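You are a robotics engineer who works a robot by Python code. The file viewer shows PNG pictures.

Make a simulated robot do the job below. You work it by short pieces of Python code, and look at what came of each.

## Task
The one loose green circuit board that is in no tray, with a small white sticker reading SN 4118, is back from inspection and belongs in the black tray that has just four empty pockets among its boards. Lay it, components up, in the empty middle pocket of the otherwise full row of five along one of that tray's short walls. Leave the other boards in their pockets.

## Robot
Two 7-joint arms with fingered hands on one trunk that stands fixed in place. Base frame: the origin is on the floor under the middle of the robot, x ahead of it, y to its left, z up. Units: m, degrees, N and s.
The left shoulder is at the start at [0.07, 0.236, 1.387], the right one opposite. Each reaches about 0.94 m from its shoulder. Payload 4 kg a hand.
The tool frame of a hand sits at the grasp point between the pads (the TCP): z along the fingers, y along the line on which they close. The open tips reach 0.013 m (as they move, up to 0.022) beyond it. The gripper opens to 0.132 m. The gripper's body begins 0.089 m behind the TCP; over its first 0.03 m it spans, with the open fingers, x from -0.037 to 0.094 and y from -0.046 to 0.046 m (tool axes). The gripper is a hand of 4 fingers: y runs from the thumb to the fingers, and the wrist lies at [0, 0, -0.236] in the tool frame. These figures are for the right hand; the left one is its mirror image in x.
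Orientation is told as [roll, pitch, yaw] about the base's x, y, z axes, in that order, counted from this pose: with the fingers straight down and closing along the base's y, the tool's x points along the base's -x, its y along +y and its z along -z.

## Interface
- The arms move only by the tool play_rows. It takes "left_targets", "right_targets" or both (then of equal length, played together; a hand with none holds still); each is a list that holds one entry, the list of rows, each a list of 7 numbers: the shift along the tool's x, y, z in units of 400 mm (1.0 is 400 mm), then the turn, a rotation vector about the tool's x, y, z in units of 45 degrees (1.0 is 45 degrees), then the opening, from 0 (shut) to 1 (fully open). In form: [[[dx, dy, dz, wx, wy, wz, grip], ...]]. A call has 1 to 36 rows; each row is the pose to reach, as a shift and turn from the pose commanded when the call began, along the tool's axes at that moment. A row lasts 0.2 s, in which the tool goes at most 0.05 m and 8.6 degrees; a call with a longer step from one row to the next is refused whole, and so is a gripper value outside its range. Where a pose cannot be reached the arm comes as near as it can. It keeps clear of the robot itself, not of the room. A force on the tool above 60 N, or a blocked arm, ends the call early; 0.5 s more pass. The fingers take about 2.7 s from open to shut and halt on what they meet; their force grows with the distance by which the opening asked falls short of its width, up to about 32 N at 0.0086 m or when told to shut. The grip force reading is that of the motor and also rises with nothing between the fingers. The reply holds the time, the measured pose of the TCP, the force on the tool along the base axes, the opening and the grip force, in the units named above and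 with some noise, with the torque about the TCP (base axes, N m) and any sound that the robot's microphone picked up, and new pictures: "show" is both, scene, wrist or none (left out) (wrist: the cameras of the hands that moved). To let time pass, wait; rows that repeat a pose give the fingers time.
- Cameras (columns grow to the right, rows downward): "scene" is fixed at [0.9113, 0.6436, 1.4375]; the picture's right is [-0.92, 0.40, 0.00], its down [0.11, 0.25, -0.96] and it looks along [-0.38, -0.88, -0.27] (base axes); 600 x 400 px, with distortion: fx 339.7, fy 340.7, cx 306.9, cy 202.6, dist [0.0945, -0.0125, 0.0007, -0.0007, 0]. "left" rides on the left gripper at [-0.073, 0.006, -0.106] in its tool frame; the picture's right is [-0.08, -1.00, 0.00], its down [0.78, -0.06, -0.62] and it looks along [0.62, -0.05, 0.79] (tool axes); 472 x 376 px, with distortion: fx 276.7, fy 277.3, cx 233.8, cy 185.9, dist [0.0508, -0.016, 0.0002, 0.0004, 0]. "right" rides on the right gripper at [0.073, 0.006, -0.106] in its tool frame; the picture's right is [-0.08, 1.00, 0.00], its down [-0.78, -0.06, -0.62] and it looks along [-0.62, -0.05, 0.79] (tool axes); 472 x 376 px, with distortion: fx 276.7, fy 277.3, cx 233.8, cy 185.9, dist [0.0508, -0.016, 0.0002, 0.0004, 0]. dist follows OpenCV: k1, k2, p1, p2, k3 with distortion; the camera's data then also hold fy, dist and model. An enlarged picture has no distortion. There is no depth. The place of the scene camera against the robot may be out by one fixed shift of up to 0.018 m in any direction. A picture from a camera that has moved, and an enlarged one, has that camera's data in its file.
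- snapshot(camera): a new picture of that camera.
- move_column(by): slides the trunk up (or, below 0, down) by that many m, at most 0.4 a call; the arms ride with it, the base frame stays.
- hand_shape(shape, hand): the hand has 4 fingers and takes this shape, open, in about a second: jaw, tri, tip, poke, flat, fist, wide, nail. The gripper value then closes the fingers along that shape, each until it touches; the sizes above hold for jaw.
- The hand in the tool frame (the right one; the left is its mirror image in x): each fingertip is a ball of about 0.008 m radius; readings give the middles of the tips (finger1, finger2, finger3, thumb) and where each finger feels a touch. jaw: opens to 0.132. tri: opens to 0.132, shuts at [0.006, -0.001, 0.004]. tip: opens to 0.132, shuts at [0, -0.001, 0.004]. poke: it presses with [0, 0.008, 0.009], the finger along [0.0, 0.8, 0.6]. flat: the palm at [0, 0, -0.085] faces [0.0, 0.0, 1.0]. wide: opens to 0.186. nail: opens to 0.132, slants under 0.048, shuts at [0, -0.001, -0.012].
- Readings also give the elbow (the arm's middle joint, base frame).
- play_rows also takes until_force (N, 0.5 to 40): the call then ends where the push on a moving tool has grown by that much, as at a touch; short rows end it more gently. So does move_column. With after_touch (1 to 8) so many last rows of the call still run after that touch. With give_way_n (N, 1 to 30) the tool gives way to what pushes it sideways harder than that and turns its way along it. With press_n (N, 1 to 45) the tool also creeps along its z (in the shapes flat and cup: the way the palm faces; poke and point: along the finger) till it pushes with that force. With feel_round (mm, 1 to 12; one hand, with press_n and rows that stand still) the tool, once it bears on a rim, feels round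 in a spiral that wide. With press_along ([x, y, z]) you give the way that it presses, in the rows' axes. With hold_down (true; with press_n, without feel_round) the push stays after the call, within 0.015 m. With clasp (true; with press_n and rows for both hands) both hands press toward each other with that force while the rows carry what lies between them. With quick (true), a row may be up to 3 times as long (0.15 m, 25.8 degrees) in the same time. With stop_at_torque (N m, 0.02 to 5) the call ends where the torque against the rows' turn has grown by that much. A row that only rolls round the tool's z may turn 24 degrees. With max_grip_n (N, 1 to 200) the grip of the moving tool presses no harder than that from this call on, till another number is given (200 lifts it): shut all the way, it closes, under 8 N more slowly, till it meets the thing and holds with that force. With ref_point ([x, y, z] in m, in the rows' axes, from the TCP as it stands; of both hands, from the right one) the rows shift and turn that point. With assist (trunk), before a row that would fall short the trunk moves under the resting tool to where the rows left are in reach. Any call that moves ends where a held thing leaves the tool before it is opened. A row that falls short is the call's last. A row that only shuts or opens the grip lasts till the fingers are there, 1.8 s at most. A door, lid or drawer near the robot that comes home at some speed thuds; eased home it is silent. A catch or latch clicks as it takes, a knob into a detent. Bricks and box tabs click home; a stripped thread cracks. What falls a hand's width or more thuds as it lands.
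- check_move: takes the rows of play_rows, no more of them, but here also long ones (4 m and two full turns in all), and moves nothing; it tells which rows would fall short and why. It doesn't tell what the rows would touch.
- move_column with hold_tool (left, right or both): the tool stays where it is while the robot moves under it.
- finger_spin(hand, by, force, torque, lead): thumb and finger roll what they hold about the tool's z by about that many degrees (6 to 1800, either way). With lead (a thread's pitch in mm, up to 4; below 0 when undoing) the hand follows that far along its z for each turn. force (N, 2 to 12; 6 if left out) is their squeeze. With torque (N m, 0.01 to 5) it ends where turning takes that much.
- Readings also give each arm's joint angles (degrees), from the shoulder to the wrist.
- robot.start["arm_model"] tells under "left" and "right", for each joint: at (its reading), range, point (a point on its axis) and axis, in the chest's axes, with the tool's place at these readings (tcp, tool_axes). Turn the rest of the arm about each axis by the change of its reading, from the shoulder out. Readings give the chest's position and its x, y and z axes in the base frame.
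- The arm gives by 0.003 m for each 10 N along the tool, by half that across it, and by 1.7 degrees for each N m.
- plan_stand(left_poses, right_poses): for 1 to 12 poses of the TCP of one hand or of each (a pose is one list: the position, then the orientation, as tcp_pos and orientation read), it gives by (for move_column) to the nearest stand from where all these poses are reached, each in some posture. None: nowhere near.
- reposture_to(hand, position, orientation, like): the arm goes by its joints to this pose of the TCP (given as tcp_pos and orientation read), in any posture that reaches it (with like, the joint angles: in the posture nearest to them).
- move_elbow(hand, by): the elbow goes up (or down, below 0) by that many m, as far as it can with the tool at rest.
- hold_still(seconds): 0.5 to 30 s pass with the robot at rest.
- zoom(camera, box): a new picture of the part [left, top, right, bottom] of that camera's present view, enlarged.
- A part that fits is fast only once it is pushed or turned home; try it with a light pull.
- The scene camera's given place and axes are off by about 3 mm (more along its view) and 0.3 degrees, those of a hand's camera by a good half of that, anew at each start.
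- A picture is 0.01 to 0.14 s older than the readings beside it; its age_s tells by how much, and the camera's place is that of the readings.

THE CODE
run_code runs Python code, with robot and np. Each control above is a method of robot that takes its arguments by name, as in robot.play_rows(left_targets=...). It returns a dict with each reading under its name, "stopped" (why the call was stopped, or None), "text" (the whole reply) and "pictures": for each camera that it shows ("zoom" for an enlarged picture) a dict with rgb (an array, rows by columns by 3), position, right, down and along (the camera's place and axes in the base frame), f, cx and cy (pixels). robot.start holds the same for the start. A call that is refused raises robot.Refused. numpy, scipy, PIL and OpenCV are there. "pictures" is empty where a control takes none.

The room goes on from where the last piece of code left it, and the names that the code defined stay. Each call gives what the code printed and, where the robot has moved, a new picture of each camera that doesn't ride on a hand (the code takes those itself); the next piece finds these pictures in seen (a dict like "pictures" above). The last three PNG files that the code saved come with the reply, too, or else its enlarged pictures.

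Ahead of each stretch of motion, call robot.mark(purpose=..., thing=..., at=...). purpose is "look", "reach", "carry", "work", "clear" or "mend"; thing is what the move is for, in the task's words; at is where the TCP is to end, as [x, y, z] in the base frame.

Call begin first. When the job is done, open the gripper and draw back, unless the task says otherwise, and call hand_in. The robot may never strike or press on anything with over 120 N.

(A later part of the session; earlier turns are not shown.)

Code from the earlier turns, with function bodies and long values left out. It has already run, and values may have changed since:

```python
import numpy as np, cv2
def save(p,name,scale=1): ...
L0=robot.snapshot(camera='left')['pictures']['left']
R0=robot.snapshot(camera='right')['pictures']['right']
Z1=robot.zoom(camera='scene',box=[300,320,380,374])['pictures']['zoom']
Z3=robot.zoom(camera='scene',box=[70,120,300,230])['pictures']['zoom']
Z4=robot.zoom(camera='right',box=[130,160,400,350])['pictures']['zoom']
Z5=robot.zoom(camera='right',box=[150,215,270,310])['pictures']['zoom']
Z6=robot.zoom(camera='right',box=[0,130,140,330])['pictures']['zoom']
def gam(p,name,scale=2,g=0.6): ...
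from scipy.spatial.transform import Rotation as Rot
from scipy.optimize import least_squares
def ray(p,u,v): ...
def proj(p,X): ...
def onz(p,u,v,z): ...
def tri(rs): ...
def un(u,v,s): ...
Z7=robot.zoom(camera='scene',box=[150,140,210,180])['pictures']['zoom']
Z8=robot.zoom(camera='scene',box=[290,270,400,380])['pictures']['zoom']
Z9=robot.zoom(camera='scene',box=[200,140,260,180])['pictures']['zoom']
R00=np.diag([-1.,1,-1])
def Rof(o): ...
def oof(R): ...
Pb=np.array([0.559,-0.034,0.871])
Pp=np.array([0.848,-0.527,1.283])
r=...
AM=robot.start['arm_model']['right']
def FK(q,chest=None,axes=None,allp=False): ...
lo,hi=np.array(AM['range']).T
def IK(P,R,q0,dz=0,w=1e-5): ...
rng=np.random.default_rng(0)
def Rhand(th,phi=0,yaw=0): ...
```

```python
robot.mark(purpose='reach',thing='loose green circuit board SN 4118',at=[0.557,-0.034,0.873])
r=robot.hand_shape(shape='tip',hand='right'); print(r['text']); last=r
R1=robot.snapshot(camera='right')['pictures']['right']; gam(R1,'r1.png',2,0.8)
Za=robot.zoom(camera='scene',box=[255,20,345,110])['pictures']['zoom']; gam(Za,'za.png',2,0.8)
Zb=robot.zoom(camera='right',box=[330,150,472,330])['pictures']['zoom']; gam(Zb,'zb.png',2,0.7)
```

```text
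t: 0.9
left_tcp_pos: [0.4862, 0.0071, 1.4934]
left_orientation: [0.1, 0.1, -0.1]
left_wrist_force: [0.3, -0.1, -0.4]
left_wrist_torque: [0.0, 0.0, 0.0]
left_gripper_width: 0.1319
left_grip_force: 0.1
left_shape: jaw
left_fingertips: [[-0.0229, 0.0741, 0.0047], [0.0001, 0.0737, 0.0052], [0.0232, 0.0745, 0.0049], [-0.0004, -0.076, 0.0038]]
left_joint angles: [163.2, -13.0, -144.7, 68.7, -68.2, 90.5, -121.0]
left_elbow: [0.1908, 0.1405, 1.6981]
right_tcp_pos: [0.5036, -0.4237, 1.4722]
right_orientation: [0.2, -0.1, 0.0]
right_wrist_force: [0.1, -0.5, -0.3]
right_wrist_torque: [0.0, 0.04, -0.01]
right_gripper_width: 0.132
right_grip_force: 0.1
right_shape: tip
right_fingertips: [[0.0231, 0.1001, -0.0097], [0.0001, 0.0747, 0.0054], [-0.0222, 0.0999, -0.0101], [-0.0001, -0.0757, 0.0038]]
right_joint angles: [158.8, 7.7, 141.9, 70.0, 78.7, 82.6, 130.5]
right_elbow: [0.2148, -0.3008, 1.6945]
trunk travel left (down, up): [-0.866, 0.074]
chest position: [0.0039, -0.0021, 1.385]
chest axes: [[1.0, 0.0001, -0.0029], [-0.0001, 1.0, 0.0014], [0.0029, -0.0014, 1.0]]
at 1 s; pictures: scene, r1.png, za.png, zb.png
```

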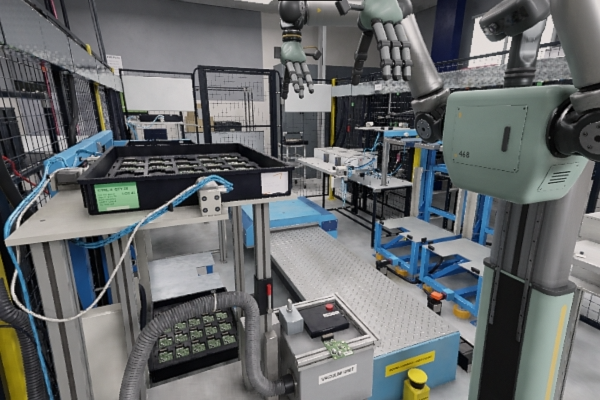

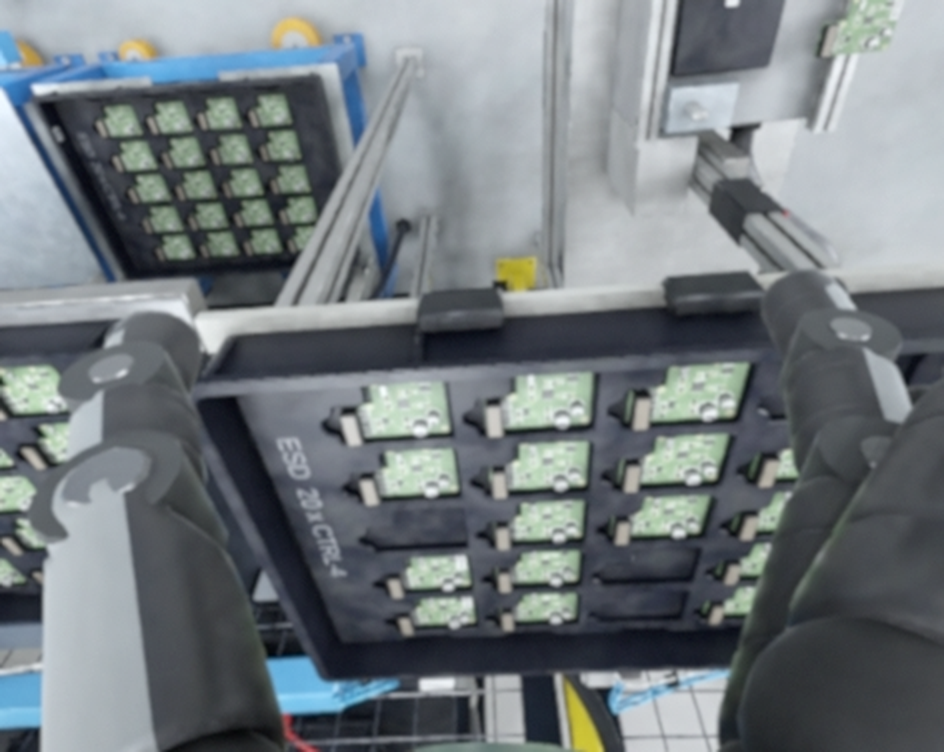

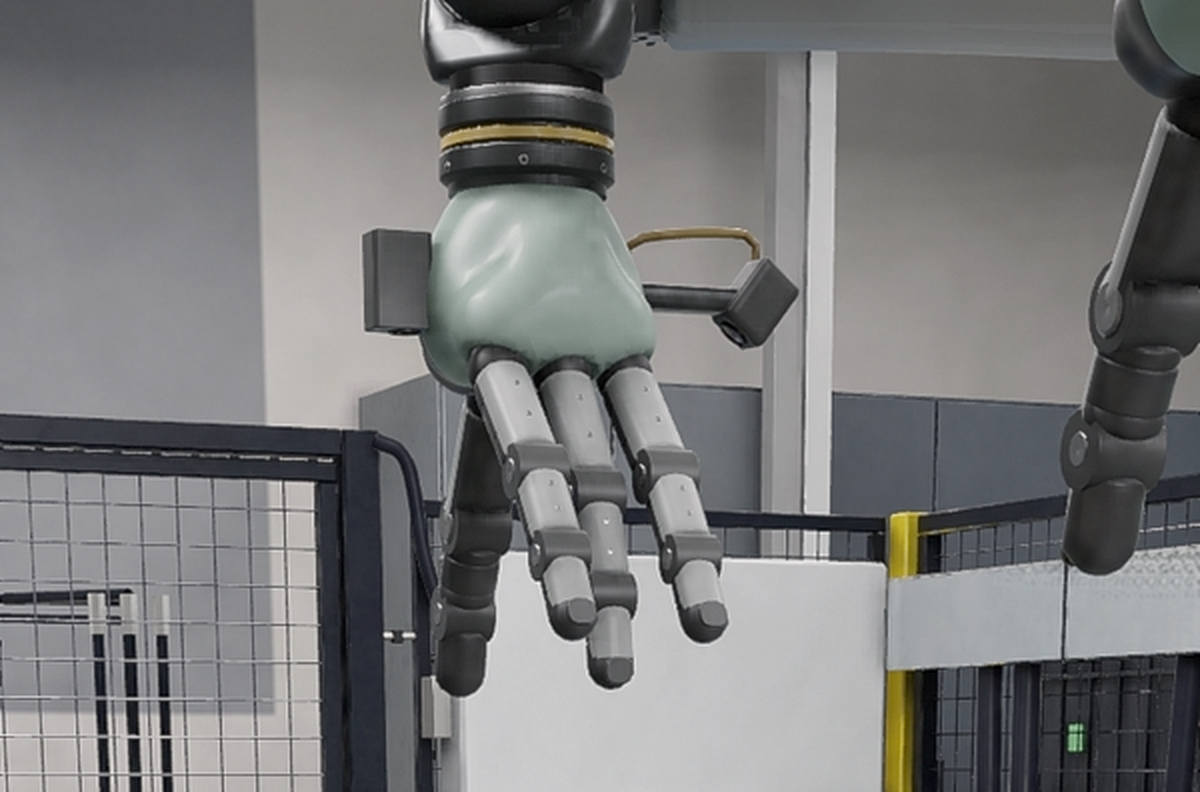

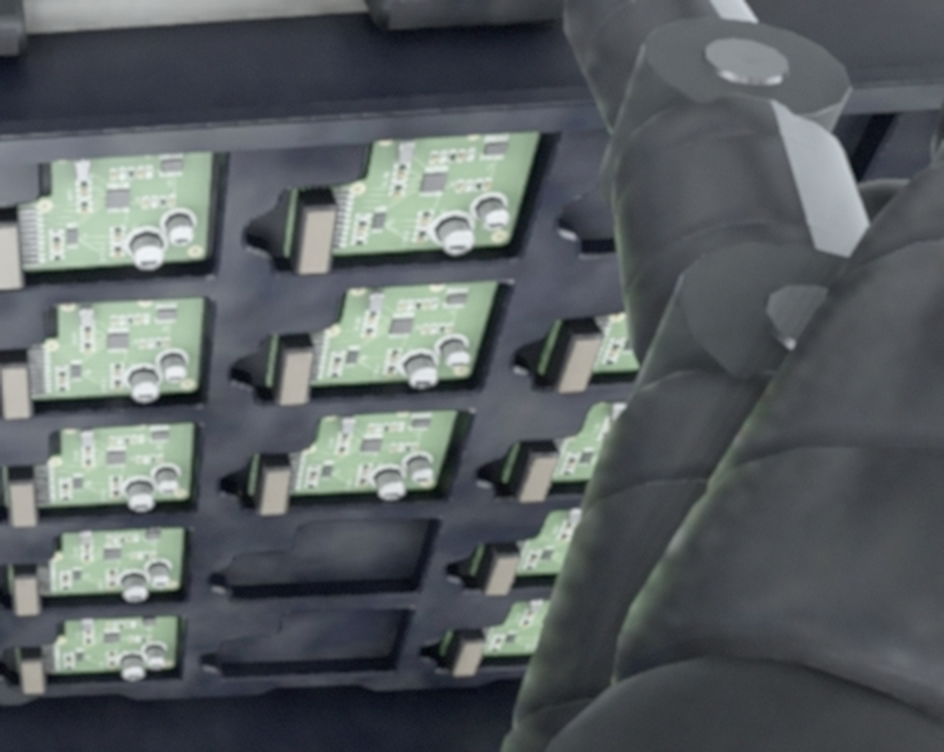

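```python
from scipy.spatial.transform import Slerp
cmdP=np.array([0.5034,-0.4240,1.4721]); cmdR=Rof([0.1,-0.1,-0.05])
def rows_of(poses,P0=None,R0_=None):
    P0=cmdP if P0 is None else P0; R0_=cmdR if R0_ is None else R0_
    out=[]
    for P,R,g in poses:
        out.append([float(x) for x in list(R0_.T@(np.array(P)-P0)/0.4)+list(np.degrees(Rot.from_matrix(R0_.T@R).as_rotvec())/45)+[g]])
    return out
def Rz(a): return Rot.from_euler('z',a,degrees=True).as_matrix()
def Rx(a): return Rot.from_euler('x',a,degrees=True).as_matrix()
def Ry(a): return Rot.from_euler('y',a,degrees=True).as_matrix()
def Rmix(th,roll,phi=0): return Rx(-phi)@Ry(-th)@Rz(roll)@R00
for th in (35,38,42,46):
    poses=[]
    for s in np.linspace(0,1,9)[1:]:
        poses.append((cmdP+(np.array([0.54,-0.034,0.95])-cmdP)*s,Rmix(th*s,180*s),0.3))
    poses+=[([0.557,-0.034,0.875],Rmix(th,180),0.3),([0.55,-0.04,0.95],Rmix(th,180),0.3),([0.53,-0.1,1.15],Rmix(th,180),0.3),([0.53,-0.2,1.36],Rmix(th,180),0.3),([0.65,-0.33,1.39],Rmix(th,180,4),0.3),([0.78,-0.46,1.37],Rmix(th,180,8),0.3),([0.845,-0.52,1.34],Rmix(th,180,12),0.3),([0.845,-0.525,1.297],Rmix(th,180,12),0.3)]
    try: print(th,robot.check_move(right_targets=[rows_of(poses)])['text'])
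    except robot.Refused as e: print('refused',e)
    print(robot.plan_stand(right_poses=[[0.845,-0.525,1.297]+list(oof(Rmix(th,180,12)))])['text'],robot.plan_stand(right_poses=[[0.845,-0.52,1.34]+list(oof(Rmix(th,180,12)))])['text'])
print('block',*tri([ray(Z8,*un(290,358,2)),ray(R0,*un(739,84,2))]),*tri([ray(Z8,*un(178,387,2)),ray(R0,*un(733,130,2))]))
```

```text
35 right hand would fall short: row 2, 3, 4, 5, 6, 7, 8, 9, 10, 11, 12, 13, 14, 15 (row 2: the arm would meet the robot's body; short by 0.054 m and 15.0 degrees; another posture of the arm reaches the last pose; with assist the robot looks for a place from which the rows are in reach)
right fingertips at the last pose, as now bent (base frame): [[0.856, -0.617, 1.34], [0.846, -0.597, 1.309], [0.819, -0.622, 1.314], [0.845, -0.45, 1.278]]
by: None by: None
38 right hand would fall short: row 2, 3, 4, 5, 6, 7, 8, 9, 10, 11, 12, 13, 14 (row 2: the arm would meet the robot's body; short by 0.044 m and 13.0 degrees; another posture of the arm reaches the last pose; with assist the robot looks for a place from which the rows are in reach)
right fingertips at the last pose, as now bent (base frame): [[0.855, -0.617, 1.34], [0.846, -0.597, 1.309], [0.819, -0.623, 1.313], [0.846, -0.45, 1.279]]
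by: None by: None
42 right hand would fall short: row 2, 3, 4, 5, 6, 7, 8, 9, 10, 11, 12, 13, 14 (row 2: the arm would meet the robot's body; short by 0.044 m and 13.0 degrees; another posture of the arm reaches the last pose; with assist the robot looks for a place from which the rows are in reach)
right fingertips at the last pose, as now bent (base frame): [[0.854, -0.616, 1.341], [0.846, -0.597, 1.31], [0.819, -0.623, 1.311], [0.846, -0.45, 1.279]]
by: 0.0 by: None
46 right hand would fall short: row 2, 3, 4, 5, 6, 7, 8, 9, 10, 11, 12, 13, 14, 15 (row 2: the arm would meet the robot's body; short by 0.062 m and 17.0 degrees; another posture of the arm reaches the last pose; with assist the robot looks for a place from which the rows are in reach)
right fingertips at the last pose, as now bent (base frame): [[0.852, -0.616, 1.342], [0.847, -0.596, 1.31], [0.82, -0.623, 1.309], [0.846, -0.45, 1.279]]
by: 0.0 by: 0.0
block [ 0.5915 -0.1235  0.8741] [np.float64(0.00011833289423264448), np.float64(0.00011833289423278173)] [ 0.6387 -0.12    0.877 ] [np.float64(0.0011956875062765402), np.float64(0.0011956875062763854)]
at 1 s; pictures: scene
```

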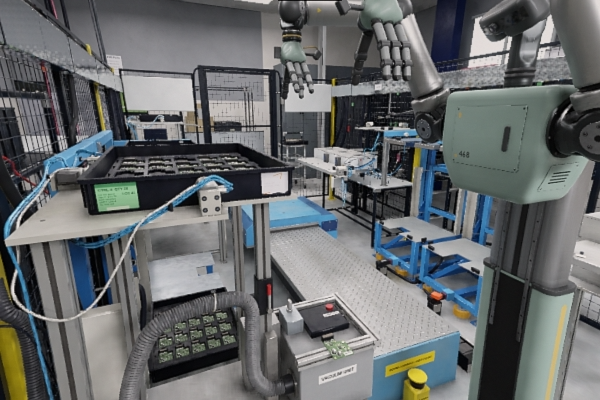

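```python
def bez(pts,s):
    pts=[np.array(p,float) for p in pts]
    while len(pts)>1: pts=[a+(b-a)*s for a,b in zip(pts[:-1],pts[1:])]
    return pts[0]
def sm(s): s=np.clip(s,0,1); return s*s*(3-2*s)
th=40
tail=[([0.557,-0.034,0.875],Rmix(th,180),0.3),([0.55,-0.04,0.95],Rmix(th,180),0.3),([0.53,-0.1,1.15],Rmix(th,180),0.3),([0.53,-0.2,1.36],Rmix(th,180),0.3),([0.65,-0.33,1.39],Rmix(th,180,4),0.3),([0.78,-0.46,1.37],Rmix(th,180,8),0.3),([0.845,-0.52,1.34],Rmix(th,180,12),0.3),([0.845,-0.525,1.297],Rmix(th,180,12),0.3)]
for name,ctrl,ft in [('a',[cmdP,[0.48,-0.44,1.15],[0.52,-0.25,1.0],[0.55,-0.034,0.95]],lambda s:s),
                  ('b',[cmdP,[0.48,-0.50,1.1],[0.52,-0.35,1.0],[0.55,-0.034,0.95]],lambda s:s),
                  ('c',[cmdP,[0.48,-0.44,1.15],[0.52,-0.25,1.0],[0.55,-0.034,0.95]],lambda s:s*s),
                  ('d',[cmdP,[0.52,-0.44,1.15],[0.52,-0.25,1.0],[0.55,-0.034,0.95]],lambda s:min(1,2*s))]:
    poses=[(bez(ctrl,s),Rmix(th*ft(s),180*s),0.3) for s in np.linspace(0,1,25)[1:]]
    r=robot.check_move(right_targets=[rows_of(poses+tail)]);print(name,r['text'])
print(r.keys())
```

```text
a right hand would fall short: row 12, 13, 14, 15, 16, 17, 18, 19, 20, 21, 22, 23, 24, 25, 26, 27, 28, 29, 30 (row 12: the arm would meet the robot's body; short by 0.009 m and 3.0 degrees; another posture of the arm reaches the last pose; with assist the robot looks for a place from which the rows are in reach)
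right fingertips at the last pose, as now bent (base frame): [[0.854, -0.616, 1.341], [0.846, -0.597, 1.309], [0.819, -0.623, 1.312], [0.846, -0.45, 1.279]]
b right hand would fall short: row 16, 17, 18, 19, 20, 21, 22, 23, 24, 25, 26, 27, 28, 29, 30 (row 16: the arm would meet the robot's body; short by 0.018 m and 5.0 degrees; another posture of the arm reaches the last pose; with assist the robot looks for a place from which the rows are in reach)
right fingertips at the last pose, as now bent (base frame): [[0.854, -0.616, 1.341], [0.846, -0.597, 1.309], [0.819, -0.623, 1.312], [0.846, -0.45, 1.279]]
c right hand would fall short: row 12, 13, 14, 15, 16, 17, 18, 19, 20, 21, 22, 23, 24, 25, 26, 27, 28, 29, 30 (row 12: the arm would meet the robot's body; short by 0.006 m and 2.0 degrees; another posture of the arm reaches the last pose; with assist the robot looks for a place from which the rows are in reach)
right fingertips at the last pose, as now bent (base frame): [[0.854, -0.616, 1.341], [0.846, -0.597, 1.309], [0.819, -0.623, 1.312], [0.846, -0.45, 1.279]]
d right hand would fall short: row 13, 14, 15, 16, 17, 18, 19, 20, 21, 22, 23, 24, 25, 26, 27, 28, 29, 30 (row 13: the arm would meet the robot's body; short by 0.01 m and 3.0 degrees; another posture of the arm reaches the last pose; with assist the robot looks for a place from which the rows are in reach)
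right fingertips at the last pose, as now bent (base frame): [[0.854, -0.616, 1.341], [0.846, -0.597, 1.309], [0.819, -0.623, 1.312], [0.846, -0.45, 1.279]]
dict_keys(['stopped', 'text', 'right hand would fall short', 'right fingertips at the last pose, as now bent (base frame)', 'pictures'])
at 1 s; pictures: scene
```

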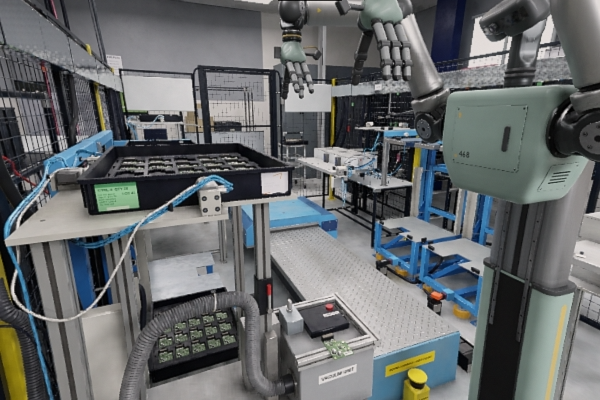

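```python
q0=np.array(last['right_joint angles'])
handpts=np.array([[0,0.075,0.005],[0,-0.076,0.004],[0.023,0.1,-0.01],[-0.023,0.1,-0.01],[0.095,0,-0.11],[-0.07,0,-0.105],[-0.07,0,-0.14],[0,0.046,-0.1],[0,-0.046,-0.1],[0,0,-0.236]])
def tabledist(X):
    # table + trays as a box
    lo_=np.array([0.61,-1.3,1.2]);hi_=np.array([1.1,0.1,1.32])
    return np.linalg.norm(np.maximum(0,np.maximum(lo_-X,X-hi_)),axis=1).min()
Ppre=np.array([0.545,-0.034,0.96]);Rpre=Rmix(40,180)
sols=[]
for k in range(150):
    q,e=IK(Ppre,Rpre,rng.uniform(lo,hi),0,1e-6)
    if e<1e-4 and not any(np.abs(q-s).max()<8 for s in sols): sols.append(q)
sols.sort(key=lambda q:q[2])
for q in sols:
    dm=9;dev=0;zmin=9
    for s in np.linspace(0,1,30):
        P,R,pts=FK(q0+(q-q0)*s,allp=True)
        dm=min(dm,tabledist(P+handpts@R.T)); zmin=min(zmin,P[2])
        d=Ppre-cmdP;t=np.clip((P-cmdP)@d/(d@d),0,1);dev=max(dev,np.linalg.norm(P-cmdP-t*d))
    print(q.round(0),'elbow',FK(q,allp=True)[2][3].round(2),'clear',round(dm,3),'dev',round(dev,3),'zmin',round(zmin,3))
# tracking of path a
q=q0.copy();ctrl=[cmdP,[0.48,-0.44,1.15],[0.52,-0.25,1.0],[0.55,-0.034,0.95]]
for i,s in enumerate(np.linspace(0,1,25)[1:]):
    q,e=IK(bez(ctrl,s),Rmix(40*s,180*s),q,0,2e-5)
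    if i%2: print(i+1,q.round(0),round(e,4),FK(q,allp=True)[2][3].round(2))
```

```text
[ 107.  -11. -146.  109.  -46.  -36.  -64.] elbow [ 0.4  -0.15  1.46] clear 0.092 dev 0.908 zmin 0.96
[ 102.   -2. -138.  108.  -53.  -41.  -71.] elbow [ 0.41 -0.2   1.43] clear 0.065 dev 0.868 zmin 0.96
[  89.   10. -121.  106.  -64.  -50.  -84.] elbow [ 0.42 -0.27  1.36] clear 0.024 dev 0.788 zmin 0.96
[  76.   17. -105.  105.  -72.  -58.  -94.] elbow [ 0.4  -0.31  1.29] clear 0.0 dev 0.724 zmin 0.96
[  67.   20.  -94.  105.  -76.  -64. -101.] elbow [ 0.38 -0.32  1.25] clear 0.0 dev 0.685 zmin 0.96
[  57.   21.  -81.  104.  -79.  -70. -111.] elbow [ 0.35 -0.33  1.2 ] clear 0.0 dev 0.644 zmin 0.96
[ 27.  19. -70. 107.  56. -82. 105.] elbow [ 0.23 -0.32  1.09] clear 0.0 dev 0.44 zmin 0.96
[ 27.  20. -70. 108.  47. -83. 114.] elbow [ 0.23 -0.33  1.09] clear 0.0 dev 0.459 zmin 0.96
[ 25.  16. -69. 106.  65. -81.  95.] elbow [ 0.23 -0.3   1.08] clear 0.0 dev 0.417 zmin 0.96
[ 27.  22. -69. 109.  36. -83. 125.] elbow [ 0.23 -0.34  1.1 ] clear 0.0 dev 0.48 zmin 0.96
[ 24.  13. -67. 105.  73. -79.  85.] elbow [ 0.22 -0.29  1.07] clear 0.0 dev 0.397 zmin 0.96
[ 28.  24. -67. 110.  21. -83. 138.] elbow [ 0.23 -0.35  1.1 ] clear 0.0 dev 0.504 zmin 0.96
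[  44.   21.  -67.  105.  -76.  -77. -126.] elbow [ 0.31 -0.33  1.15] clear 0.0 dev 0.598 zmin 0.96
[ 28.  24. -65. 111.  11. -83. 147.] elbow [ 0.23 -0.35  1.1 ] clear 0.0 dev 0.517 zmin 0.96
[ 28.  25. -63. 111.   0. -83. 156.] elbow [ 0.24 -0.36  1.1 ] clear 0.0 dev 0.528 zmin 0.96
[  40.   21.  -62.  105.  -71.  -80. -136.] elbow [ 0.3  -0.33  1.14] clear 0.0 dev 0.583 zmin 0.96
[ 29.  25. -60. 110. -18. -83. 171.] elbow [ 0.24 -0.36  1.11] clear 0.0 dev 0.544 zmin 0.96
[  35.   22.  -58.  107.  -57.  -82. -152.] elbow [ 0.27 -0.34  1.12] clear 0.0 dev 0.567 zmin 0.96
[  31.   23.  -58.  109.  -41.  -83. -168.] elbow [ 0.26 -0.35  1.11] clear 0.0 dev 0.558 zmin 0.96
[ 16.   5. -56. 104.  79. -72.  66.] elbow [ 0.18 -0.24  1.06] clear 0.0 dev 0.366 zmin 0.96
[  8.  -5. -45. 105.  76. -64.  54.] elbow [ 0.14 -0.19  1.05] clear 0.0 dev 0.352 zmin 0.96
[ -1. -20. -30. 106.  68. -53.  40.] elbow [ 0.09 -0.1   1.06] clear 0.0 dev 0.34 zmin 0.96
2 [149.  -8. 120.  88.  75.  56.  94.] 0.0 [ 0.26 -0.21  1.68]
4 [142. -15. 115. 101.  71.  41.  67.] 0.0 [ 0.29 -0.17  1.65]
6 [136. -20. 114. 111.  68.  28.  46.] 0.0 [ 0.31 -0.14  1.62]
8 [135. -22. 121. 118.  60.  17.  27.] 0.0 [ 0.32 -0.13  1.61]
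10 [135. -22. 132. 123.  51.   7.  11.] 0.0 [ 0.32 -0.13  1.6 ]
12 [134. -22. 142. 126.  43.  -4.  -2.] 0.0 [ 0.32 -0.12  1.6 ]
14 [129. -22. 146. 127.  43. -14. -16.] 0.0128 [ 0.34 -0.12  1.57]
16 [122. -22. 146. 125.  49. -23. -33.] 0.0353 [ 0.36 -0.12  1.53]
18 [114. -22. 146. 122.  55. -32. -51.] 0.0594 [ 0.38 -0.12  1.5 ]
20 [107. -22. 146. 118.  62. -40. -70.] 0.0847 [ 0.39 -0.12  1.46]
22 [ 99. -22. 146. 112.  69. -48. -91.] 0.1108 [ 0.4  -0.12  1.41]
24 [  91.  -22.  146.  105.   76.  -55. -114.] 0.1371 [ 0.4  -0.12  1.37]
at 1 s; pictures: none, as the robot has not moved
```

```python
import time
t0=time.time()
tail2=[([0.557,-0.034,0.875],Rmix(40,180),0.3)]
res=[]
for k in range(30):
    c1=[rng.uniform(0.42,0.56),rng.uniform(-0.7,-0.42),rng.uniform(1.05,1.45)]
    c2=[rng.uniform(0.42,0.56),rng.uniform(-0.7,-0.35),rng.uniform(0.8,1.1)]
    ctrl=[cmdP,c1,c2,[0.55,-0.034,0.95]]
    t1,t2=rng.uniform(0,90),rng.uniform(0,90); r1,r2=rng.uniform(0,180),rng.uniform(60,220)
    poses=[(bez(ctrl,s),Rmix(bez([[0],[t1],[t2],[40]],s)[0],bez([[0],[r1],[r2],[180]],s)[0]),0.3) for s in np.linspace(0,1,25)[1:]]
    r=robot.check_move(right_targets=[rows_of(poses+tail2)])
    print(k,np.round(c1,2),np.round(c2,2),np.round([t1,t2,r1,r2]),r['text'].split('\n')[0][:45],'..',r['text'].split('(')[1][:60])
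    if time.time()-t0>100: break
print(time.time()-t0)
```

```text
0 [ 0.54 -0.62  1.21] [ 0.49 -0.36  0.88] [ 59.  68.  26. 199.] right hand would fall short: row 17, 18, 19,  .. row 17: joint 2, 3 at its end 
1 [ 0.49 -0.43  1.41] [ 0.55 -0.64  1.05] [ 78.  85. 117. 119.] right hand would fall short: row 17, 18, 19,  .. row 17: joint 3, 5 at its end 
2 [ 0.5  -0.66  1.45] [ 0.52 -0.58  1.08] [ 64.  30. 167. 112.] right hand would fall short: row 20, 21, 22,  .. row 20: the arm would meet the robot's body; short by 0.044 
3 [ 0.46 -0.69  1.33] [ 0.44 -0.68  1.  ] [ 87.   6. 137.  97.] right hand would fall short: row 21, 22, 23,  .. row 21: the arm would meet the robot's body; short by 0.055 
4 [ 0.54 -0.7   1.13] [ 0.56 -0.5   0.84] [  0.  37.  78. 145.] right hand would fall short: row 19, 20, 21,  .. row 19: joint 2, 3 at its end 
5 [ 0.52 -0.66  1.18] [ 0.43 -0.35  0.93] [61. 26. 26. 91.] right hand would fall short: row 18, 19, 20,  .. row 18: the arm would meet the robot's body; short by 0.037 
6 [ 0.42 -0.51  1.45] [ 0.43 -0.64  1.04] [ 57.  85.  66. 128.] right hand would fall short: row 19, 20, 21,  .. row 19: joint 1, 7 at its end 
7 [ 0.46 -0.47  1.13] [ 0.47 -0.47  1.07] [ 73.   8. 156. 187.] right hand would fall short: row 17, 18, 19,  .. row 17: the arm would meet the robot's body; short by 0.02 m
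8 [ 0.49 -0.54  1.23] [ 0.43 -0.59  1.07] [ 54.   9.  99. 159.] right hand would fall short: row 18, 20, 21,  .. row 18: the arm would meet the robot's body; short by 0.007 
9 [ 0.53 -0.54  1.13] [ 0.56 -0.6   1.02] [ 62.  83. 138. 122.] right hand would fall short: row 20, 21, 22,  .. row 20: joint 2, 3 at its end 
10 [ 0.43 -0.52  1.05] [ 0.43 -0.69  0.97] [ 71.   6.  57. 121.] right hand would fall short: row 20, 21, 22,  .. row 20: the arm would meet the robot's body; short by 0.012 
11 [ 0.55 -0.52  1.21] [ 0.55 -0.46  1.  ] [ 64.  49.  84. 216.] right hand would fall short: row 18, 19, 20,  .. row 18: the arm would meet the robot's body; short by 0.016 
12 [ 0.5  -0.59  1.09] [ 0.45 -0.36  1.09] [  0.   7. 122.  95.] right hand would fall short: row 14, 17, 18,  .. row 14: the arm would meet the robot's body; short by 0.025 
13 [ 0.51 -0.64  1.21] [ 0.47 -0.61  1.03] [ 27.  82.  34. 203.] right hand would fall short: row 20, 21, 22,  .. row 20: joint 2, 3 at its end 
14 [ 0.44 -0.62  1.44] [ 0.43 -0.41  0.85] [ 47.  86.  21. 120.] right hand would fall short: row 15, 16, 17,  .. row 15: joint 3, 5 at its end 
15 [ 0.49 -0.52  1.18] [ 0.45 -0.38  0.8 ] [ 88.  13.  42. 177.] right hand would fall short: row 17, 18, 19,  .. row 17: joint 2, 3 at its end 
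16 [ 0.53 -0.56  1.06] [ 0.45 -0.63  1.07] [ 41.  69. 163. 123.] right hand would fall short: row 20, 21, 22,  .. row 20: joint 2, 3 at its end 
17 [ 0.55 -0.51  1.29] [ 0.48 -0.55  0.9 ] [ 25.  44.  73. 102.] right hand would fall short: row 19, 20, 21,  .. row 19: the arm would meet the robot's body; short by 0.015 
18 [ 0.43 -0.43  1.28] [ 0.47 -0.41  0.95] [75. 15. 26. 98.] right hand would fall short: row 17, 18, 19,  .. row 17: the arm would meet the robot's body; short by 0.027 
19 [ 0.54 -0.49  1.18] [ 0.55 -0.4   0.92] [ 54.  89. 127.  92.] right hand would fall short: row 14, 15, 16,  .. row 14: joint 3, 5 at its end 
20 [ 0.5  -0.45  1.26] [ 0.49 -0.44  0.94] [ 57.   1. 137. 214.] right hand would fall short: row 17, 18, 19,  .. row 17: the arm would meet the robot's body; short by 0.03 m
21 [ 0.54 -0.47  1.24] [ 0.52 -0.53  0.83] [  3.  31. 151. 135.] right hand would fall short: row 19, 20, 21,  .. row 19: the arm would meet the robot's body; short by 0.035 
22 [ 0.44 -0.69  1.26] [ 0.45 -0.48  0.89] [ 40.  13.  73. 151.] right hand would fall short: row 19, 20, 21,  .. row 19: the arm would meet the robot's body; short by 0.033 
23 [ 0.49 -0.67  1.39] [ 0.52 -0.65  0.83] [16. 37. 44. 97.] right hand would fall short: row 21, 22, 23,  .. row 21: joint 2, 3 at its end 
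24 [ 0.51 -0.67  1.14] [ 0.55 -0.66  0.87] [ 82.  70.  81. 215.] right hand would fall short: row 19, 20, 21,  .. row 19: joint 3 at its end 
25 [ 0.47 -0.53  1.13] [ 0.48 -0.61  1.02] [ 17.  80. 161. 183.] right hand would fall short: row 20, 21, 22,  .. row 20: the arm would meet the robot's body; short by 0.026 
26 [ 0.54 -0.62  1.07] [ 0.55 -0.5   0.81] [ 70.  29. 171. 218.] right hand would fall short: row 14, 15, 16,  .. row 14: joint 3, 7 at its end 
27 [ 0.5  -0.45  1.19] [ 0.46 -0.44  0.97] [  2.  31.   2. 109.] right hand would fall short: row 17, 18, 19,  .. row 17: the arm would meet the robot's body; short by 0.012 
28 [ 0.49 -0.6   1.26] [ 0.42 -0.37  0.86] [  8.  55. 121. 111.] right hand would fall short: row 18, 19, 20,  .. row 18: joint 2, 3 at its end 
29 [ 0.55 -0.66  1.12] [ 0.54 -0.54  0.97] [ 69.  43. 160.  96.] right hand would fall short: row 20, 21, 22,  .. row 20: joint 2, 3 at its end 
26.070615768432617
at 1 s; pictures: scene
```

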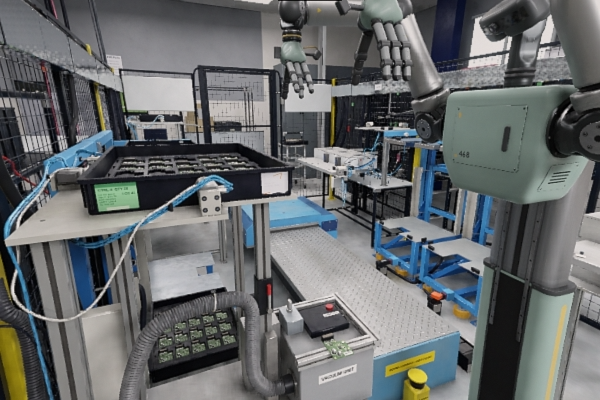

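```python
from scipy.optimize import minimize
A_=[np.array(a)/np.linalg.norm(a) for a in AM['axis']];PT=[np.array(p) for p in AM['point']]
CH=np.array(robot.start['chest position']);CA=np.array(robot.start['chest axes']).T
def FKv(Q):
    n=len(Q);R=np.tile(np.eye(3),(n,1,1));t=np.zeros((n,3));pts=[]
    for i in range(7):
        pts.append(CH+(R@PT[i]+t)@CA.T)
        Ri=Rot.from_rotvec(np.radians(Q[:,i]-AM['at'][i])[:,None]*A_[i]).as_matrix()
        t=np.einsum('nij,nj->ni',R,PT[i]-Ri@PT[i])+t;R=R@Ri
    return CH+(R@np.array(AM['tcp'])+t)@CA.T,CA@R@np.array(AM['tool_axes']).T,np.stack(pts,1)
ss=np.linspace(0,1,21)[:,None]
def boxd(X,l,h): return np.linalg.norm(np.maximum(0,np.maximum(np.array(l)-X,X-np.array(h))),axis=-1)
def evalq(q):
    P,R,pts=FKv(q0+(q-q0)*ss)
    H=P[:,None]+np.einsum('nij,kj->nki',R,handpts)
    arm=np.concatenate([pts[:,3:4]*(1-a)+pts[:,5:6]*a for a in (0,0.5,1)],1)
    clr=min(boxd(H,[0.61,-1.3,0.5],[1.1,0.1,1.32]).min(),boxd(arm,[0.61,-1.3,0.5],[1.1,0.1,1.32]).min()-0.05)
    left=min(boxd(H,[0.1,-0.09,1.47],[0.6,0.2,1.8]).min(),boxd(arm,[0.1,-0.09,1.47],[0.6,0.2,1.8]).min()-0.05)
    d=P[-1]-P[0];t=np.clip((P-P[0])@d/(d@d+1e-9),0,1);dev=np.linalg.norm(P-P[0]-t[:,None]*d,axis=1).max()
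    sink=min(P[0,2],P[-1,2])-P[:,2].min()
    ln=np.linalg.norm(np.diff(P,axis=0),axis=1).sum()
    ang=np.degrees(Rot.from_matrix(R[-1]@Rpre.T).magnitude())
    return dict(clr=clr,left=left,dev=dev,sink=sink,ln=ln,P=P[-1],R=R[-1],ang=ang,elb=pts[-1,3],xmax=P[:,0].max(),path=P)
qpre=np.array([27,20,-70,107,45,-83,115.])
def cost(q,q3max):
    e=evalq(q)
    return e['ln']+np.linalg.norm(e['P']-Ppre)+0.002*e['ang']+0.0005*np.abs(q-qpre).sum()+20*(max(0,0.10-e['clr'])+max(0,0.10-e['left'])+max(0,e['dev']-0.16)+max(0,e['sink']-0.02))+0.05*max(0,q[2]-q3max)
out=[]
for q3max in (30,0):
  for k in range(6):
    x0=np.clip(np.array([60,20,q3max,100,0,-40,60.])+rng.normal(0,30,7),lo+8,hi-8)
    s=minimize(cost,x0,args=(q3max,),method='SLSQP',bounds=list(zip(lo+8,hi-8)),options=dict(maxiter=150,eps=0.05,ftol=1e-7))
    s=minimize(cost,s.x,args=(q3max,),method='Nelder-Mead',bounds=list(zip(lo+8,hi-8)),options=dict(maxfev=1500,adaptive=True))
    e=evalq(s.x);out.append(s.x)
    print(q3max,round(s.fun,2),s.x.round(0),{k:np.round(v,2) for k,v in e.items() if k not in('R','path')},e['R'][:,2].round(2))
```

```text
30 1.64 [115.  37.  29.  18.  73. -95. -16.] {'clr': np.float64(0.13), 'left': np.float64(0.16), 'dev': np.float64(0.13), 'sink': np.float64(0.01), 'ln': np.float64(0.53), 'P': array([ 0.66, -0.65,  1.5 ]), 'ang': np.float64(26.43), 'elb': array([ 0.3 , -0.46,  1.52]), 'xmax': np.float64(0.66)} [ 0.83  0.27 -0.49]
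30 3.48 [ 63.  26.  30.  51.  76. -89. -21.] {'clr': np.float64(0.0), 'left': np.float64(0.16), 'dev': np.float64(0.16), 'sink': np.float64(0.0), 'ln': np.float64(0.61), 'P': array([ 0.64, -0.66,  1.14]), 'ang': np.float64(12.02), 'elb': array([ 0.35, -0.4 ,  1.27]), 'xmax': np.float64(0.64)} [ 0.48 -0.06 -0.87]
30 1.77 [124.  31.  -5.  11.  76. -83.  -1.] {'clr': np.float64(0.18), 'left': np.float64(0.16), 'dev': np.float64(0.16), 'sink': np.float64(0.0), 'ln': np.float64(0.63), 'P': array([ 0.61, -0.7 ,  1.55]), 'ang': np.float64(22.6), 'elb': array([ 0.3 , -0.41,  1.58]), 'xmax': np.float64(0.61)} [ 0.6  -0.29 -0.74]
30 1.59 [105.  19.  28.  31.  75. -72.  26.] {'clr': np.float64(0.1), 'left': np.float64(0.16), 'dev': np.float64(0.16), 'sink': np.float64(0.02), 'ln': np.float64(0.53), 'P': array([ 0.74, -0.59,  1.47]), 'ang': np.float64(42.94), 'elb': array([ 0.38, -0.36,  1.5 ]), 'xmax': np.float64(0.74)} [ 0.75 -0.09 -0.66]
30 2.05 [ 53.  48.   8.  41.  76. -48. -31.] {'clr': np.float64(0.1), 'left': np.float64(0.16), 'dev': np.float64(0.08), 'sink': np.float64(0.0), 'ln': np.float64(0.7), 'P': array([ 0.36, -0.94,  1.24]), 'ang': np.float64(86.3), 'elb': array([ 0.27, -0.5 ,  1.27]), 'xmax': np.float64(0.51)} [-0.34 -0.83 -0.43]
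30 1.76 [ 103.   33.   30.   23.   76. -107.  131.] {'clr': np.float64(0.1), 'left': np.float64(0.16), 'dev': np.float64(0.15), 'sink': np.float64(0.0), 'ln': np.float64(0.53), 'P': array([ 0.69, -0.59,  1.44]), 'ang': np.float64(158.75), 'elb': array([ 0.34, -0.44,  1.48]), 'xmax': np.float64(0.7)} [ 0.77  0.42 -0.48]
0 2.33 [-43. -12.  -0. 132.  72.  56. 115.] {'clr': np.float64(0.07), 'left': np.float64(0.14), 'dev': np.float64(0.16), 'sink': np.float64(0.02), 'ln': np.float64(0.78), 'P': array([ 0.18, -0.43,  1.24]), 'ang': np.float64(121.35), 'elb': array([-0.14, -0.17,  1.12]), 'xmax': np.float64(0.5)} [ 0.11 -0.67  0.73]
0 1.99 [  -9.  -15.   -0.  128.   76.   47. -112.] {'clr': np.float64(0.09), 'left': np.float64(0.13), 'dev': np.float64(0.16), 'sink': np.float64(0.02), 'ln': np.float64(0.7), 'P': array([ 0.27, -0.45,  1.26]), 'ang': np.float64(158.85), 'elb': array([ 0.05, -0.15,  1.05]), 'xmax': np.float64(0.5)} [-0.23 -0.82  0.53]
0 1.69 [ 105.   44.   -0.   23.   76. -107.  -26.] {'clr': np.float64(0.11), 'left': np.float64(0.16), 'dev': np.float64(0.16), 'sink': np.float64(0.0), 'ln': np.float64(0.62), 'P': array([ 0.58, -0.74,  1.43]), 'ang': np.float64(0.96), 'elb': array([ 0.3 , -0.48,  1.48]), 'xmax': np.float64(0.59)} [ 0.64 -0.02 -0.76]
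0 2.22 [25. 44. -0. 31. 76. 21. 23.] {'clr': np.float64(0.1), 'left': np.float64(0.16), 'dev': np.float64(0.16), 'sink': np.float64(0.0), 'ln': np.float64(0.81), 'P': array([ 0.4 , -0.88,  1.27]), 'ang': np.float64(146.59), 'elb': array([ 0.2 , -0.48,  1.17]), 'xmax': np.float64(0.5)} [ 0.12 -0.66  0.74]
0 5.41 [ 26. -15.  -0.  10.  76. 107. 133.] {'clr': np.float64(-0.05), 'left': np.float64(0.11), 'dev': np.float64(0.2), 'sink': np.float64(0.0), 'ln': np.float64(1.08), 'P': array([ 0.56, -0.09,  0.99]), 'ang': np.float64(97.11), 'elb': array([ 0.24, -0.15,  1.1 ]), 'xmax': np.float64(0.68)} [0.71 0.21 0.67]
0 1.7 [ 106.   41.   -0.   26.   76. -105.  -21.] {'clr': np.float64(0.13), 'left': np.float64(0.16), 'dev': np.float64(0.16), 'sink': np.float64(0.01), 'ln': np.float64(0.63), 'P': array([ 0.6 , -0.72,  1.46]), 'ang': np.float64(3.87), 'elb': array([ 0.31, -0.46,  1.49]), 'xmax': np.float64(0.6)} [ 0.67 -0.05 -0.74]
at 1 s; pictures: none, as the robot has not moved
```

```python
def IK3(P,R,q0_,q3):
    def f(x):
        q=np.r_[x[:2],q3,x[2:]];p,r=FK(q);return np.r_[p-P,0.2*Rot.from_matrix(r@R.T).as_rotvec()]
    s=least_squares(f,np.r_[q0_[:2],q0_[3:]]);return np.r_[s.x[:2],q3,s.x[2:]],np.linalg.norm(s.fun)
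def swivel(W,RW,qs):
    q=qs.copy();Q=[q]
    for i in range(60):
        # null-space step that lowers the elbow
        J=np.zeros((6,7));p0,r0,pt0=FK(q,allp=True);ge=np.zeros(7)
        for j in range(7):
            d=np.zeros(7);d[j]=0.01;p,r,pt=FK(q+d,allp=True)
            J[:,j]=np.r_[p-p0,0.2*Rot.from_matrix(r@r0.T).as_rotvec()]/0.01;ge[j]=(pt[3,2]-pt0[3,2])/0.01
        n=np.linalg.svd(J)[2][-1];g=ge@n
        if i>3 and abs(g)<2e-4: break
        q=q-np.sign(g)*n*6+np.linalg.pinv(J)@np.r_[W-p0,0.2*Rot.from_matrix(RW@r0.T).as_rotvec()];Q.append(q)
    return np.array(Q)
for W,th_,ro in [([0.52,-0.45,1.05],40,150),([0.52,-0.50,1.05],40,150),([0.52,-0.45,0.98],40,150),([0.52,-0.50,1.05],25,150),([0.53,-0.45,1.0],25,150),([0.53,-0.42,0.98],20,150),([0.53,-0.48,1.0],30,120),([0.53,-0.48,1.0],30,180)]:
    W=np.array(W);q=q0.copy()
    for s in np.linspace(0,1,12)[1:]: q,e=IK(cmdP+(W-cmdP)*s,Rmix(th_*s,ro*s),q,0,2e-5)
    Q=swivel(W,Rmix(th_,ro),q)
    print(W,th_,ro,'arr',q.round(0),'end',Q[-1].round(0),'\n    min',Q.min(0).round(0),'max',Q.max(0).round(0),FK(Q[0],allp=True)[2][3].round(2),FK(Q[-1],allp=True)[2][3].round(2))
```

```text
[ 0.52 -0.45  1.05] 40 150 arr [107.  -3. 123. 118.  70. -36. -86.] end [  17.   17.   44.  112.  243.  -58. -159.] 
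    min [  17.  -13.   44.  106.   70.  -71. -159.] max [107.  17. 123. 118. 243. -36. -78.] [ 0.41 -0.25  1.47] [ 0.18 -0.36  1.08]
[ 0.52 -0.5   1.05] 40 150 arr [106.   5. 121. 111.  72. -32. -88.] end [  18.   20.   49.  105.  247.  -57. -168.] 
    min [  18.   -5.   49.   96.   72.  -74. -168.] max [106.  20. 121. 111. 247. -32. -79.] [ 0.4  -0.29  1.47] [ 0.19 -0.38  1.09]
[ 0.52 -0.45  0.98] 40 150 arr [ 97.  -2. 127. 111.  67. -44. -82.] end [ 41.  -4.  63.  98. 145. -84. -88.] 
    min [ 41. -15.  62.  98.  67. -84. -88.] max [ 97.  -2. 127. 111. 145. -44. -62.] [ 0.42 -0.25  1.41] [ 0.31 -0.24  1.13]
[ 0.52 -0.5   1.05] 25 150 arr [105.  -2. 115. 105.  68. -16. -72.] end [  30.   29.   34.   92.  224.  -60. -139.] 
    min [  30.   -8.   34.   86.   68.  -69. -139.] max [105.  29. 115. 105. 224. -16. -63.] [ 0.41 -0.25  1.46] [ 0.24 -0.42  1.14]
[ 0.53 -0.45  1.  ] 25 150 arr [100.  -9. 119. 107.  63. -23. -66.] end [ 40.   6.  40.  88. 160. -75. -81.] 
    min [ 40. -16.  40.  88.  63. -75. -81.] max [100.   6. 119. 107. 160. -23. -52.] [ 0.41 -0.21  1.43] [ 0.31 -0.29  1.14]
[ 0.53 -0.42  0.98] 20 150 arr [ 98. -15. 120. 105.  61. -20. -59.] end [ 39.   2.  34.  87. 149. -73. -63.] 
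    min [ 39. -21.  34.  87.  61. -73. -63.] max [ 98.   2. 120. 105. 149. -20. -44.] [ 0.41 -0.17  1.42] [ 0.31 -0.27  1.13]
[ 0.53 -0.48  1.  ] 30 120 arr [101.  -2. 123. 106.  62. -27. -43.] end [ 42.   7.  48.  87. 155. -79. -54.] 
    min [ 42. -11.  48.  87.  62. -79. -54.] max [101.   7. 123. 106. 155. -27. -27.] [ 0.41 -0.25  1.44] [ 0.31 -0.3   1.14]
[ 0.53 -0.48  1.  ] 30 180 arr [  97.   -4.  118.  105.   67.  -29. -100.] end [  42.    6.   49.   88.  153.  -79. -112.] 
    min [  42.  -11.   49.   88.   67.  -79. -112.] max [ 97.   6. 118. 105. 153. -29. -87.] [ 0.42 -0.24  1.41] [ 0.32 -0.3   1.15]
at 1 s; pictures: none, as the robot has not moved
```

```python
def nullstep(q,W,RW):
    Q=np.vstack([q,q+0.01*np.eye(7)]);P,R,pt=FKv(Q)
    J=np.c_[P[1:]-P[0],0.2*Rot.from_matrix(R[1:]@R[0].T).as_rotvec()].T/0.01
    ge=(pt[1:,3,2]-pt[0,3,2])/0.01
    n=np.linalg.svd(J)[2][-1]
    return n,ge@n,np.linalg.pinv(J)@np.r_[W-P[0],0.2*Rot.from_matrix(RW@R[0].T).as_rotvec()]
def swivel(W,RW,qs):
    q=qs.copy();Q=[q];pn=None
    for i in range(70):
        n,g,c=nullstep(q,W,RW);d=-np.sign(g)*n
        if pn is not None and d@pn<0: break
        pn=d;q=q+d*8+c;Q.append(q)
    return np.array(Q)
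def RW_(tilt,az,roll):
    # tilt from straight down toward azimuth az, then the roll about the fingers
    ax=np.array([np.sin(np.radians(az)),-np.cos(np.radians(az)),0])
    return Rot.from_rotvec(ax*np.radians(tilt)).as_matrix()@Rz(roll)@R00
def arrive(W,tilt,az,ro):
    q=q0.copy()
    for s in np.linspace(0,1,25)[1:]:
        for _ in range(2): q=q+nullstep(q,cmdP+(W-cmdP)*s,RW_(tilt*s,az,ro*s))[2]
    return q
res=[]
for k in range(400):
    W=np.array([rng.uniform(0.45,0.55),rng.uniform(-0.7,-0.42),rng.uniform(0.88,1.15)]);tilt=rng.uniform(20,65);az=rng.uniform(-80,-10);ro=120
    q=arrive(W,tilt,az,ro);Q=swivel(W,RW_(tilt,az,ro),q)
    if np.abs(Q[:,4]).max()<78 and Q[:,1].min()>-12 and np.abs(Q[:,5]).max()<105 and Q[-1,2]<60:
        res.append((np.linalg.norm(W-cmdP)+np.linalg.norm(W-Ppre),W,tilt,az,Q))
res.sort(key=lambda a:a[0])
for L,W,tilt,az,Q in res[:12]: print(round(L,2),W.round(2),round(tilt),round(az),'arr',Q[0].round(0),'end',Q[-1].round(0),'q2min',Q[:,1].min().round(0),'q5max',Q[:,4].max().round(0))
```

```text
1.06 [ 0.54 -0.63  1.07] 43 -33 arr [ 94.  -4. 108. 103.  51. -38. -31.] end [ 20.   7.  49. 106. -16. -82. 115.] q2min -8.0 q5max 72.0
1.06 [ 0.5  -0.64  1.1 ] 51 -38 arr [ 94.  -6. 107. 112.  46. -49. -33.] end [ 14.   7.  54. 113. -33. -76. 129.] q2min -11.0 q5max 59.0
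1.08 [ 0.55 -0.66  1.11] 45 -42 arr [ 94.  -5. 102. 101.  48. -33. -27.] end [ 18.  17.  38. 104.   0. -83. 109.] q2min -7.0 q5max 74.0
1.08 [ 0.53 -0.6   0.99] 32 -31 arr [ 89.  -2. 111.  96.  52. -31. -28.] end [ 16.   6.  45.  99.  -9. -84. 113.] q2min -8.0 q5max 75.0
1.12 [ 0.54 -0.66  1.04] 43 -52 arr [ 84.  -9. 103.  98.  37. -30. -15.] end [ 12.  20.  26.  99.  28. -77.  95.] q2min -11.0 q5max 60.0
1.13 [ 0.48 -0.66  1.04] 40 -42 arr [ 90.  -0. 107. 105.  50. -38. -35.] end [ 14.   8.  51. 108. -11. -83. 108.] q2min -5.0 q5max 75.0
1.13 [ 0.54 -0.69  1.1 ] 57 -34 arr [ 93.   3. 109. 101.  41. -51. -29.] end [ 15.  15.  54. 102. -37. -64. 134.] q2min -6.0 q5max 42.0
1.16 [ 0.5  -0.63  0.95] 29 -49 arr [ 81.  -3. 109.  91.  46. -26. -20.] end [ 10.  14.  34.  94.   8. -82. 107.] q2min -7.0 q5max 68.0
1.16 [ 0.5  -0.62  0.93] 29 -53 arr [ 79.  -6. 110.  92.  43. -26. -17.] end [  7.  14.  29.  94.  20. -80. 100.] q2min -10.0 q5max 66.0
1.16 [ 0.53 -0.66  0.99] 39 -69 arr [ 77. -10. 100.  89.  37. -16.  -8.] end [ 19.  20.  14.  84.  65. -73.  65.] q2min -11.0 q5max 70.0
1.17 [ 0.47 -0.69  1.05] 45 -59 arr [ 83.  -7. 102. 105.  37. -34. -21.] end [  7.  19.  30. 104.  43. -77.  76.] q2min -9.0 q5max 64.0
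1.17 [ 0.54 -0.66  0.98] 38 -76 arr [ 75. -10.  99.  83.  38.  -8.  -5.] end [ 24.  22.   8.  75.  72. -72.  62.] q2min -10.0 q5max 74.0
at 1 s; pictures: none, as the robot has not moved
```

```python
W=np.array([0.52,-0.625,1.05]);tilt,az,ro=43,-37,130
q=arrive(W,tilt,az,ro);RWp=RW_(tilt,az,ro);Q=swivel(W,RWp,q)
print(Q[::4].round(0),Q[-1].round(0))
def slerp(Ra,Rb,s): return Ra@Rot.from_rotvec(Rot.from_matrix(Ra.T@Rb).as_rotvec()*s).as_matrix()
q=Q[-1].copy()
for i,s in enumerate(np.linspace(0,1,21)[1:]):
    q,e=IK(W+(Ppre-W)*s,slerp(RWp,Rpre,s),q,0,2e-5)
    if i%2: print(i+1,q.round(0),round(e,4),FK(q,allp=True)[2][3].round(2))
prev=(Ppre,Rpre)
for P,R,g in tail:
    for s in (0.25,0.5,0.75,1): q,e=IK(prev[0]+(np.array(P)-prev[0])*s,slerp(prev[1],R,s),q,0,2e-5)
    prev=(np.array(P),R);print(P,q.round(0),round(e,4),FK(q,allp=True)[2][3].round(2))
N=20
def ease(n,a=0.25):
    t=np.linspace(0,1,n+1);v=np.minimum(1,np.minimum((t[1:]-0.5/n)/a,(1-t[1:]+0.5/n)/a));s=np.cumsum(v);return s/s[-1]
ctrl=[cmdP,[0.47,-0.50,1.25],W]
leg1=[(bez(ctrl,s),RW_(tilt*s,az,ro*s),1-0.72*min(1,s*1.3)) for s in ease(22,0.2)]
def chk(poses):
    pp=[(cmdP,cmdR,0)]+poses
    print('max step',max(np.linalg.norm(np.array(b[0])-a[0]) for a,b in zip(pp[:-1],pp[1:])).round(4),max(np.degrees(Rot.from_matrix(a[1].T@b[1]).magnitude()) for a,b in zip(pp[:-1],pp[1:])).round(2))
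    print(robot.check_move(right_targets=[rows_of(poses)])['text'])
chk(leg1)
print([round(boxd(P+handpts@R.T,[0.60,-1.3,0.5],[1.1,0.1,1.32]).min(),3) for P,R,g in leg1])
```

```text
[[ 90.  -6. 107. 106.  48. -41. -38.]
 [ 73. -11.  89. 105.  58. -50. -24.]
 [ 56. -10.  70. 104.  65. -59.  -9.]
 [ 40.  -5.  54. 104.  66. -69.  10.]
 [ 28.  -0.  44. 105.  55. -76.  34.]
 [ 21.   2.  42. 107.  35. -79.  57.]
 [ 17.   4.  44. 108.  13. -80.  80.]
 [ 14.   6.  47. 108. -10. -80. 102.]] [ 14.   7.  47. 108. -16. -80. 107.]
2 [  9.   2.  42. 114. -16. -80. 108.] 0.0 [ 0.15 -0.27  1.05]
4 [  3.   1.  35. 119. -15. -79. 110.] 0.0 [ 0.12 -0.26  1.04]
6 [ -3.   4.  25. 123. -12. -79. 115.] 0.0 [ 0.08 -0.27  1.04]
8 [ -8.  11.  12. 125.  -7. -78. 122.] 0.0 [ 0.05 -0.31  1.05]
10 [ -8.  22.  -3. 126.  -1. -78. 130.] 0.0 [ 0.05 -0.37  1.06]
12 [ -3.  32. -20. 126.   4. -80. 138.] 0.0 [ 0.08 -0.41  1.08]
14 [  7.  36. -36. 124.   6. -81. 145.] 0.0 [ 0.13 -0.43  1.1 ]
16 [ 16.  35. -49. 121.   6. -83. 150.] 0.0 [ 0.17 -0.42  1.11]
18 [ 23.  31. -58. 116.   5. -84. 152.] 0.0 [ 0.21 -0.39  1.11]
20 [ 28.  25. -64. 111.   4. -83. 152.] 0.0 [ 0.24 -0.36  1.1 ]
[0.557, -0.034, 0.875] [ 30.  24. -73.  98.   9. -72. 156.] 0.0 [ 0.24 -0.35  1.1 ]
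[0.55, -0.04, 0.95] [ 27.  25. -63. 109.   4. -81. 152.] 0.0 [ 0.23 -0.36  1.1 ]
[0.53, -0.1, 1.15] [  23.   16.  -36.  133.    7. -110.  122.] 0.0 [ 0.23 -0.31  1.08]
[0.53, -0.2, 1.36] [  31.    1.   -6.  142.   -0. -114.   96.] 0.0748 [ 0.27 -0.24  1.1 ]
[0.65, -0.33, 1.39] [  52.    5.    9.  111.   -0. -114.   78.] 0.0392 [ 0.36 -0.27  1.2 ]
[0.78, -0.46, 1.37] [  70.   14.   13.   70.   -3. -100.   69.] 0.0 [ 0.39 -0.33  1.3 ]
[0.845, -0.52, 1.34] [ 80.  20.   9.  41.  -4. -80.  66.] 0.0 [ 0.4  -0.36  1.36]
[0.845, -0.525, 1.297] [ 74.  20.  11.  44.  -4. -78.  66.] 0.0 [ 0.39 -0.36  1.33]
max step 0.027 7.76
every row is in reach
right fingertips at the last pose, as now bent (base frame): [[0.451, -0.702, 1.058], [0.468, -0.676, 1.036], [0.431, -0.674, 1.028], [0.575, -0.574, 1.06]]
[np.float64(0.174), np.float64(0.167), np.float64(0.154), np.float64(0.137), np.float64(0.116), np.float64(0.096), np.float64(0.078), np.float64(0.063), np.float64(0.053), np.float64(0.048), np.float64(0.043), np.float64(0.039), np.float64(0.036), np.float64(0.033), np.float64(0.03), np.float64(0.028), np.float64(0.027), np.float64(0.025), np.float64(0.024), np.float64(0.024), np.float64(0.023), np.float64(0.023)]
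at 1 s; pictures: scene
```

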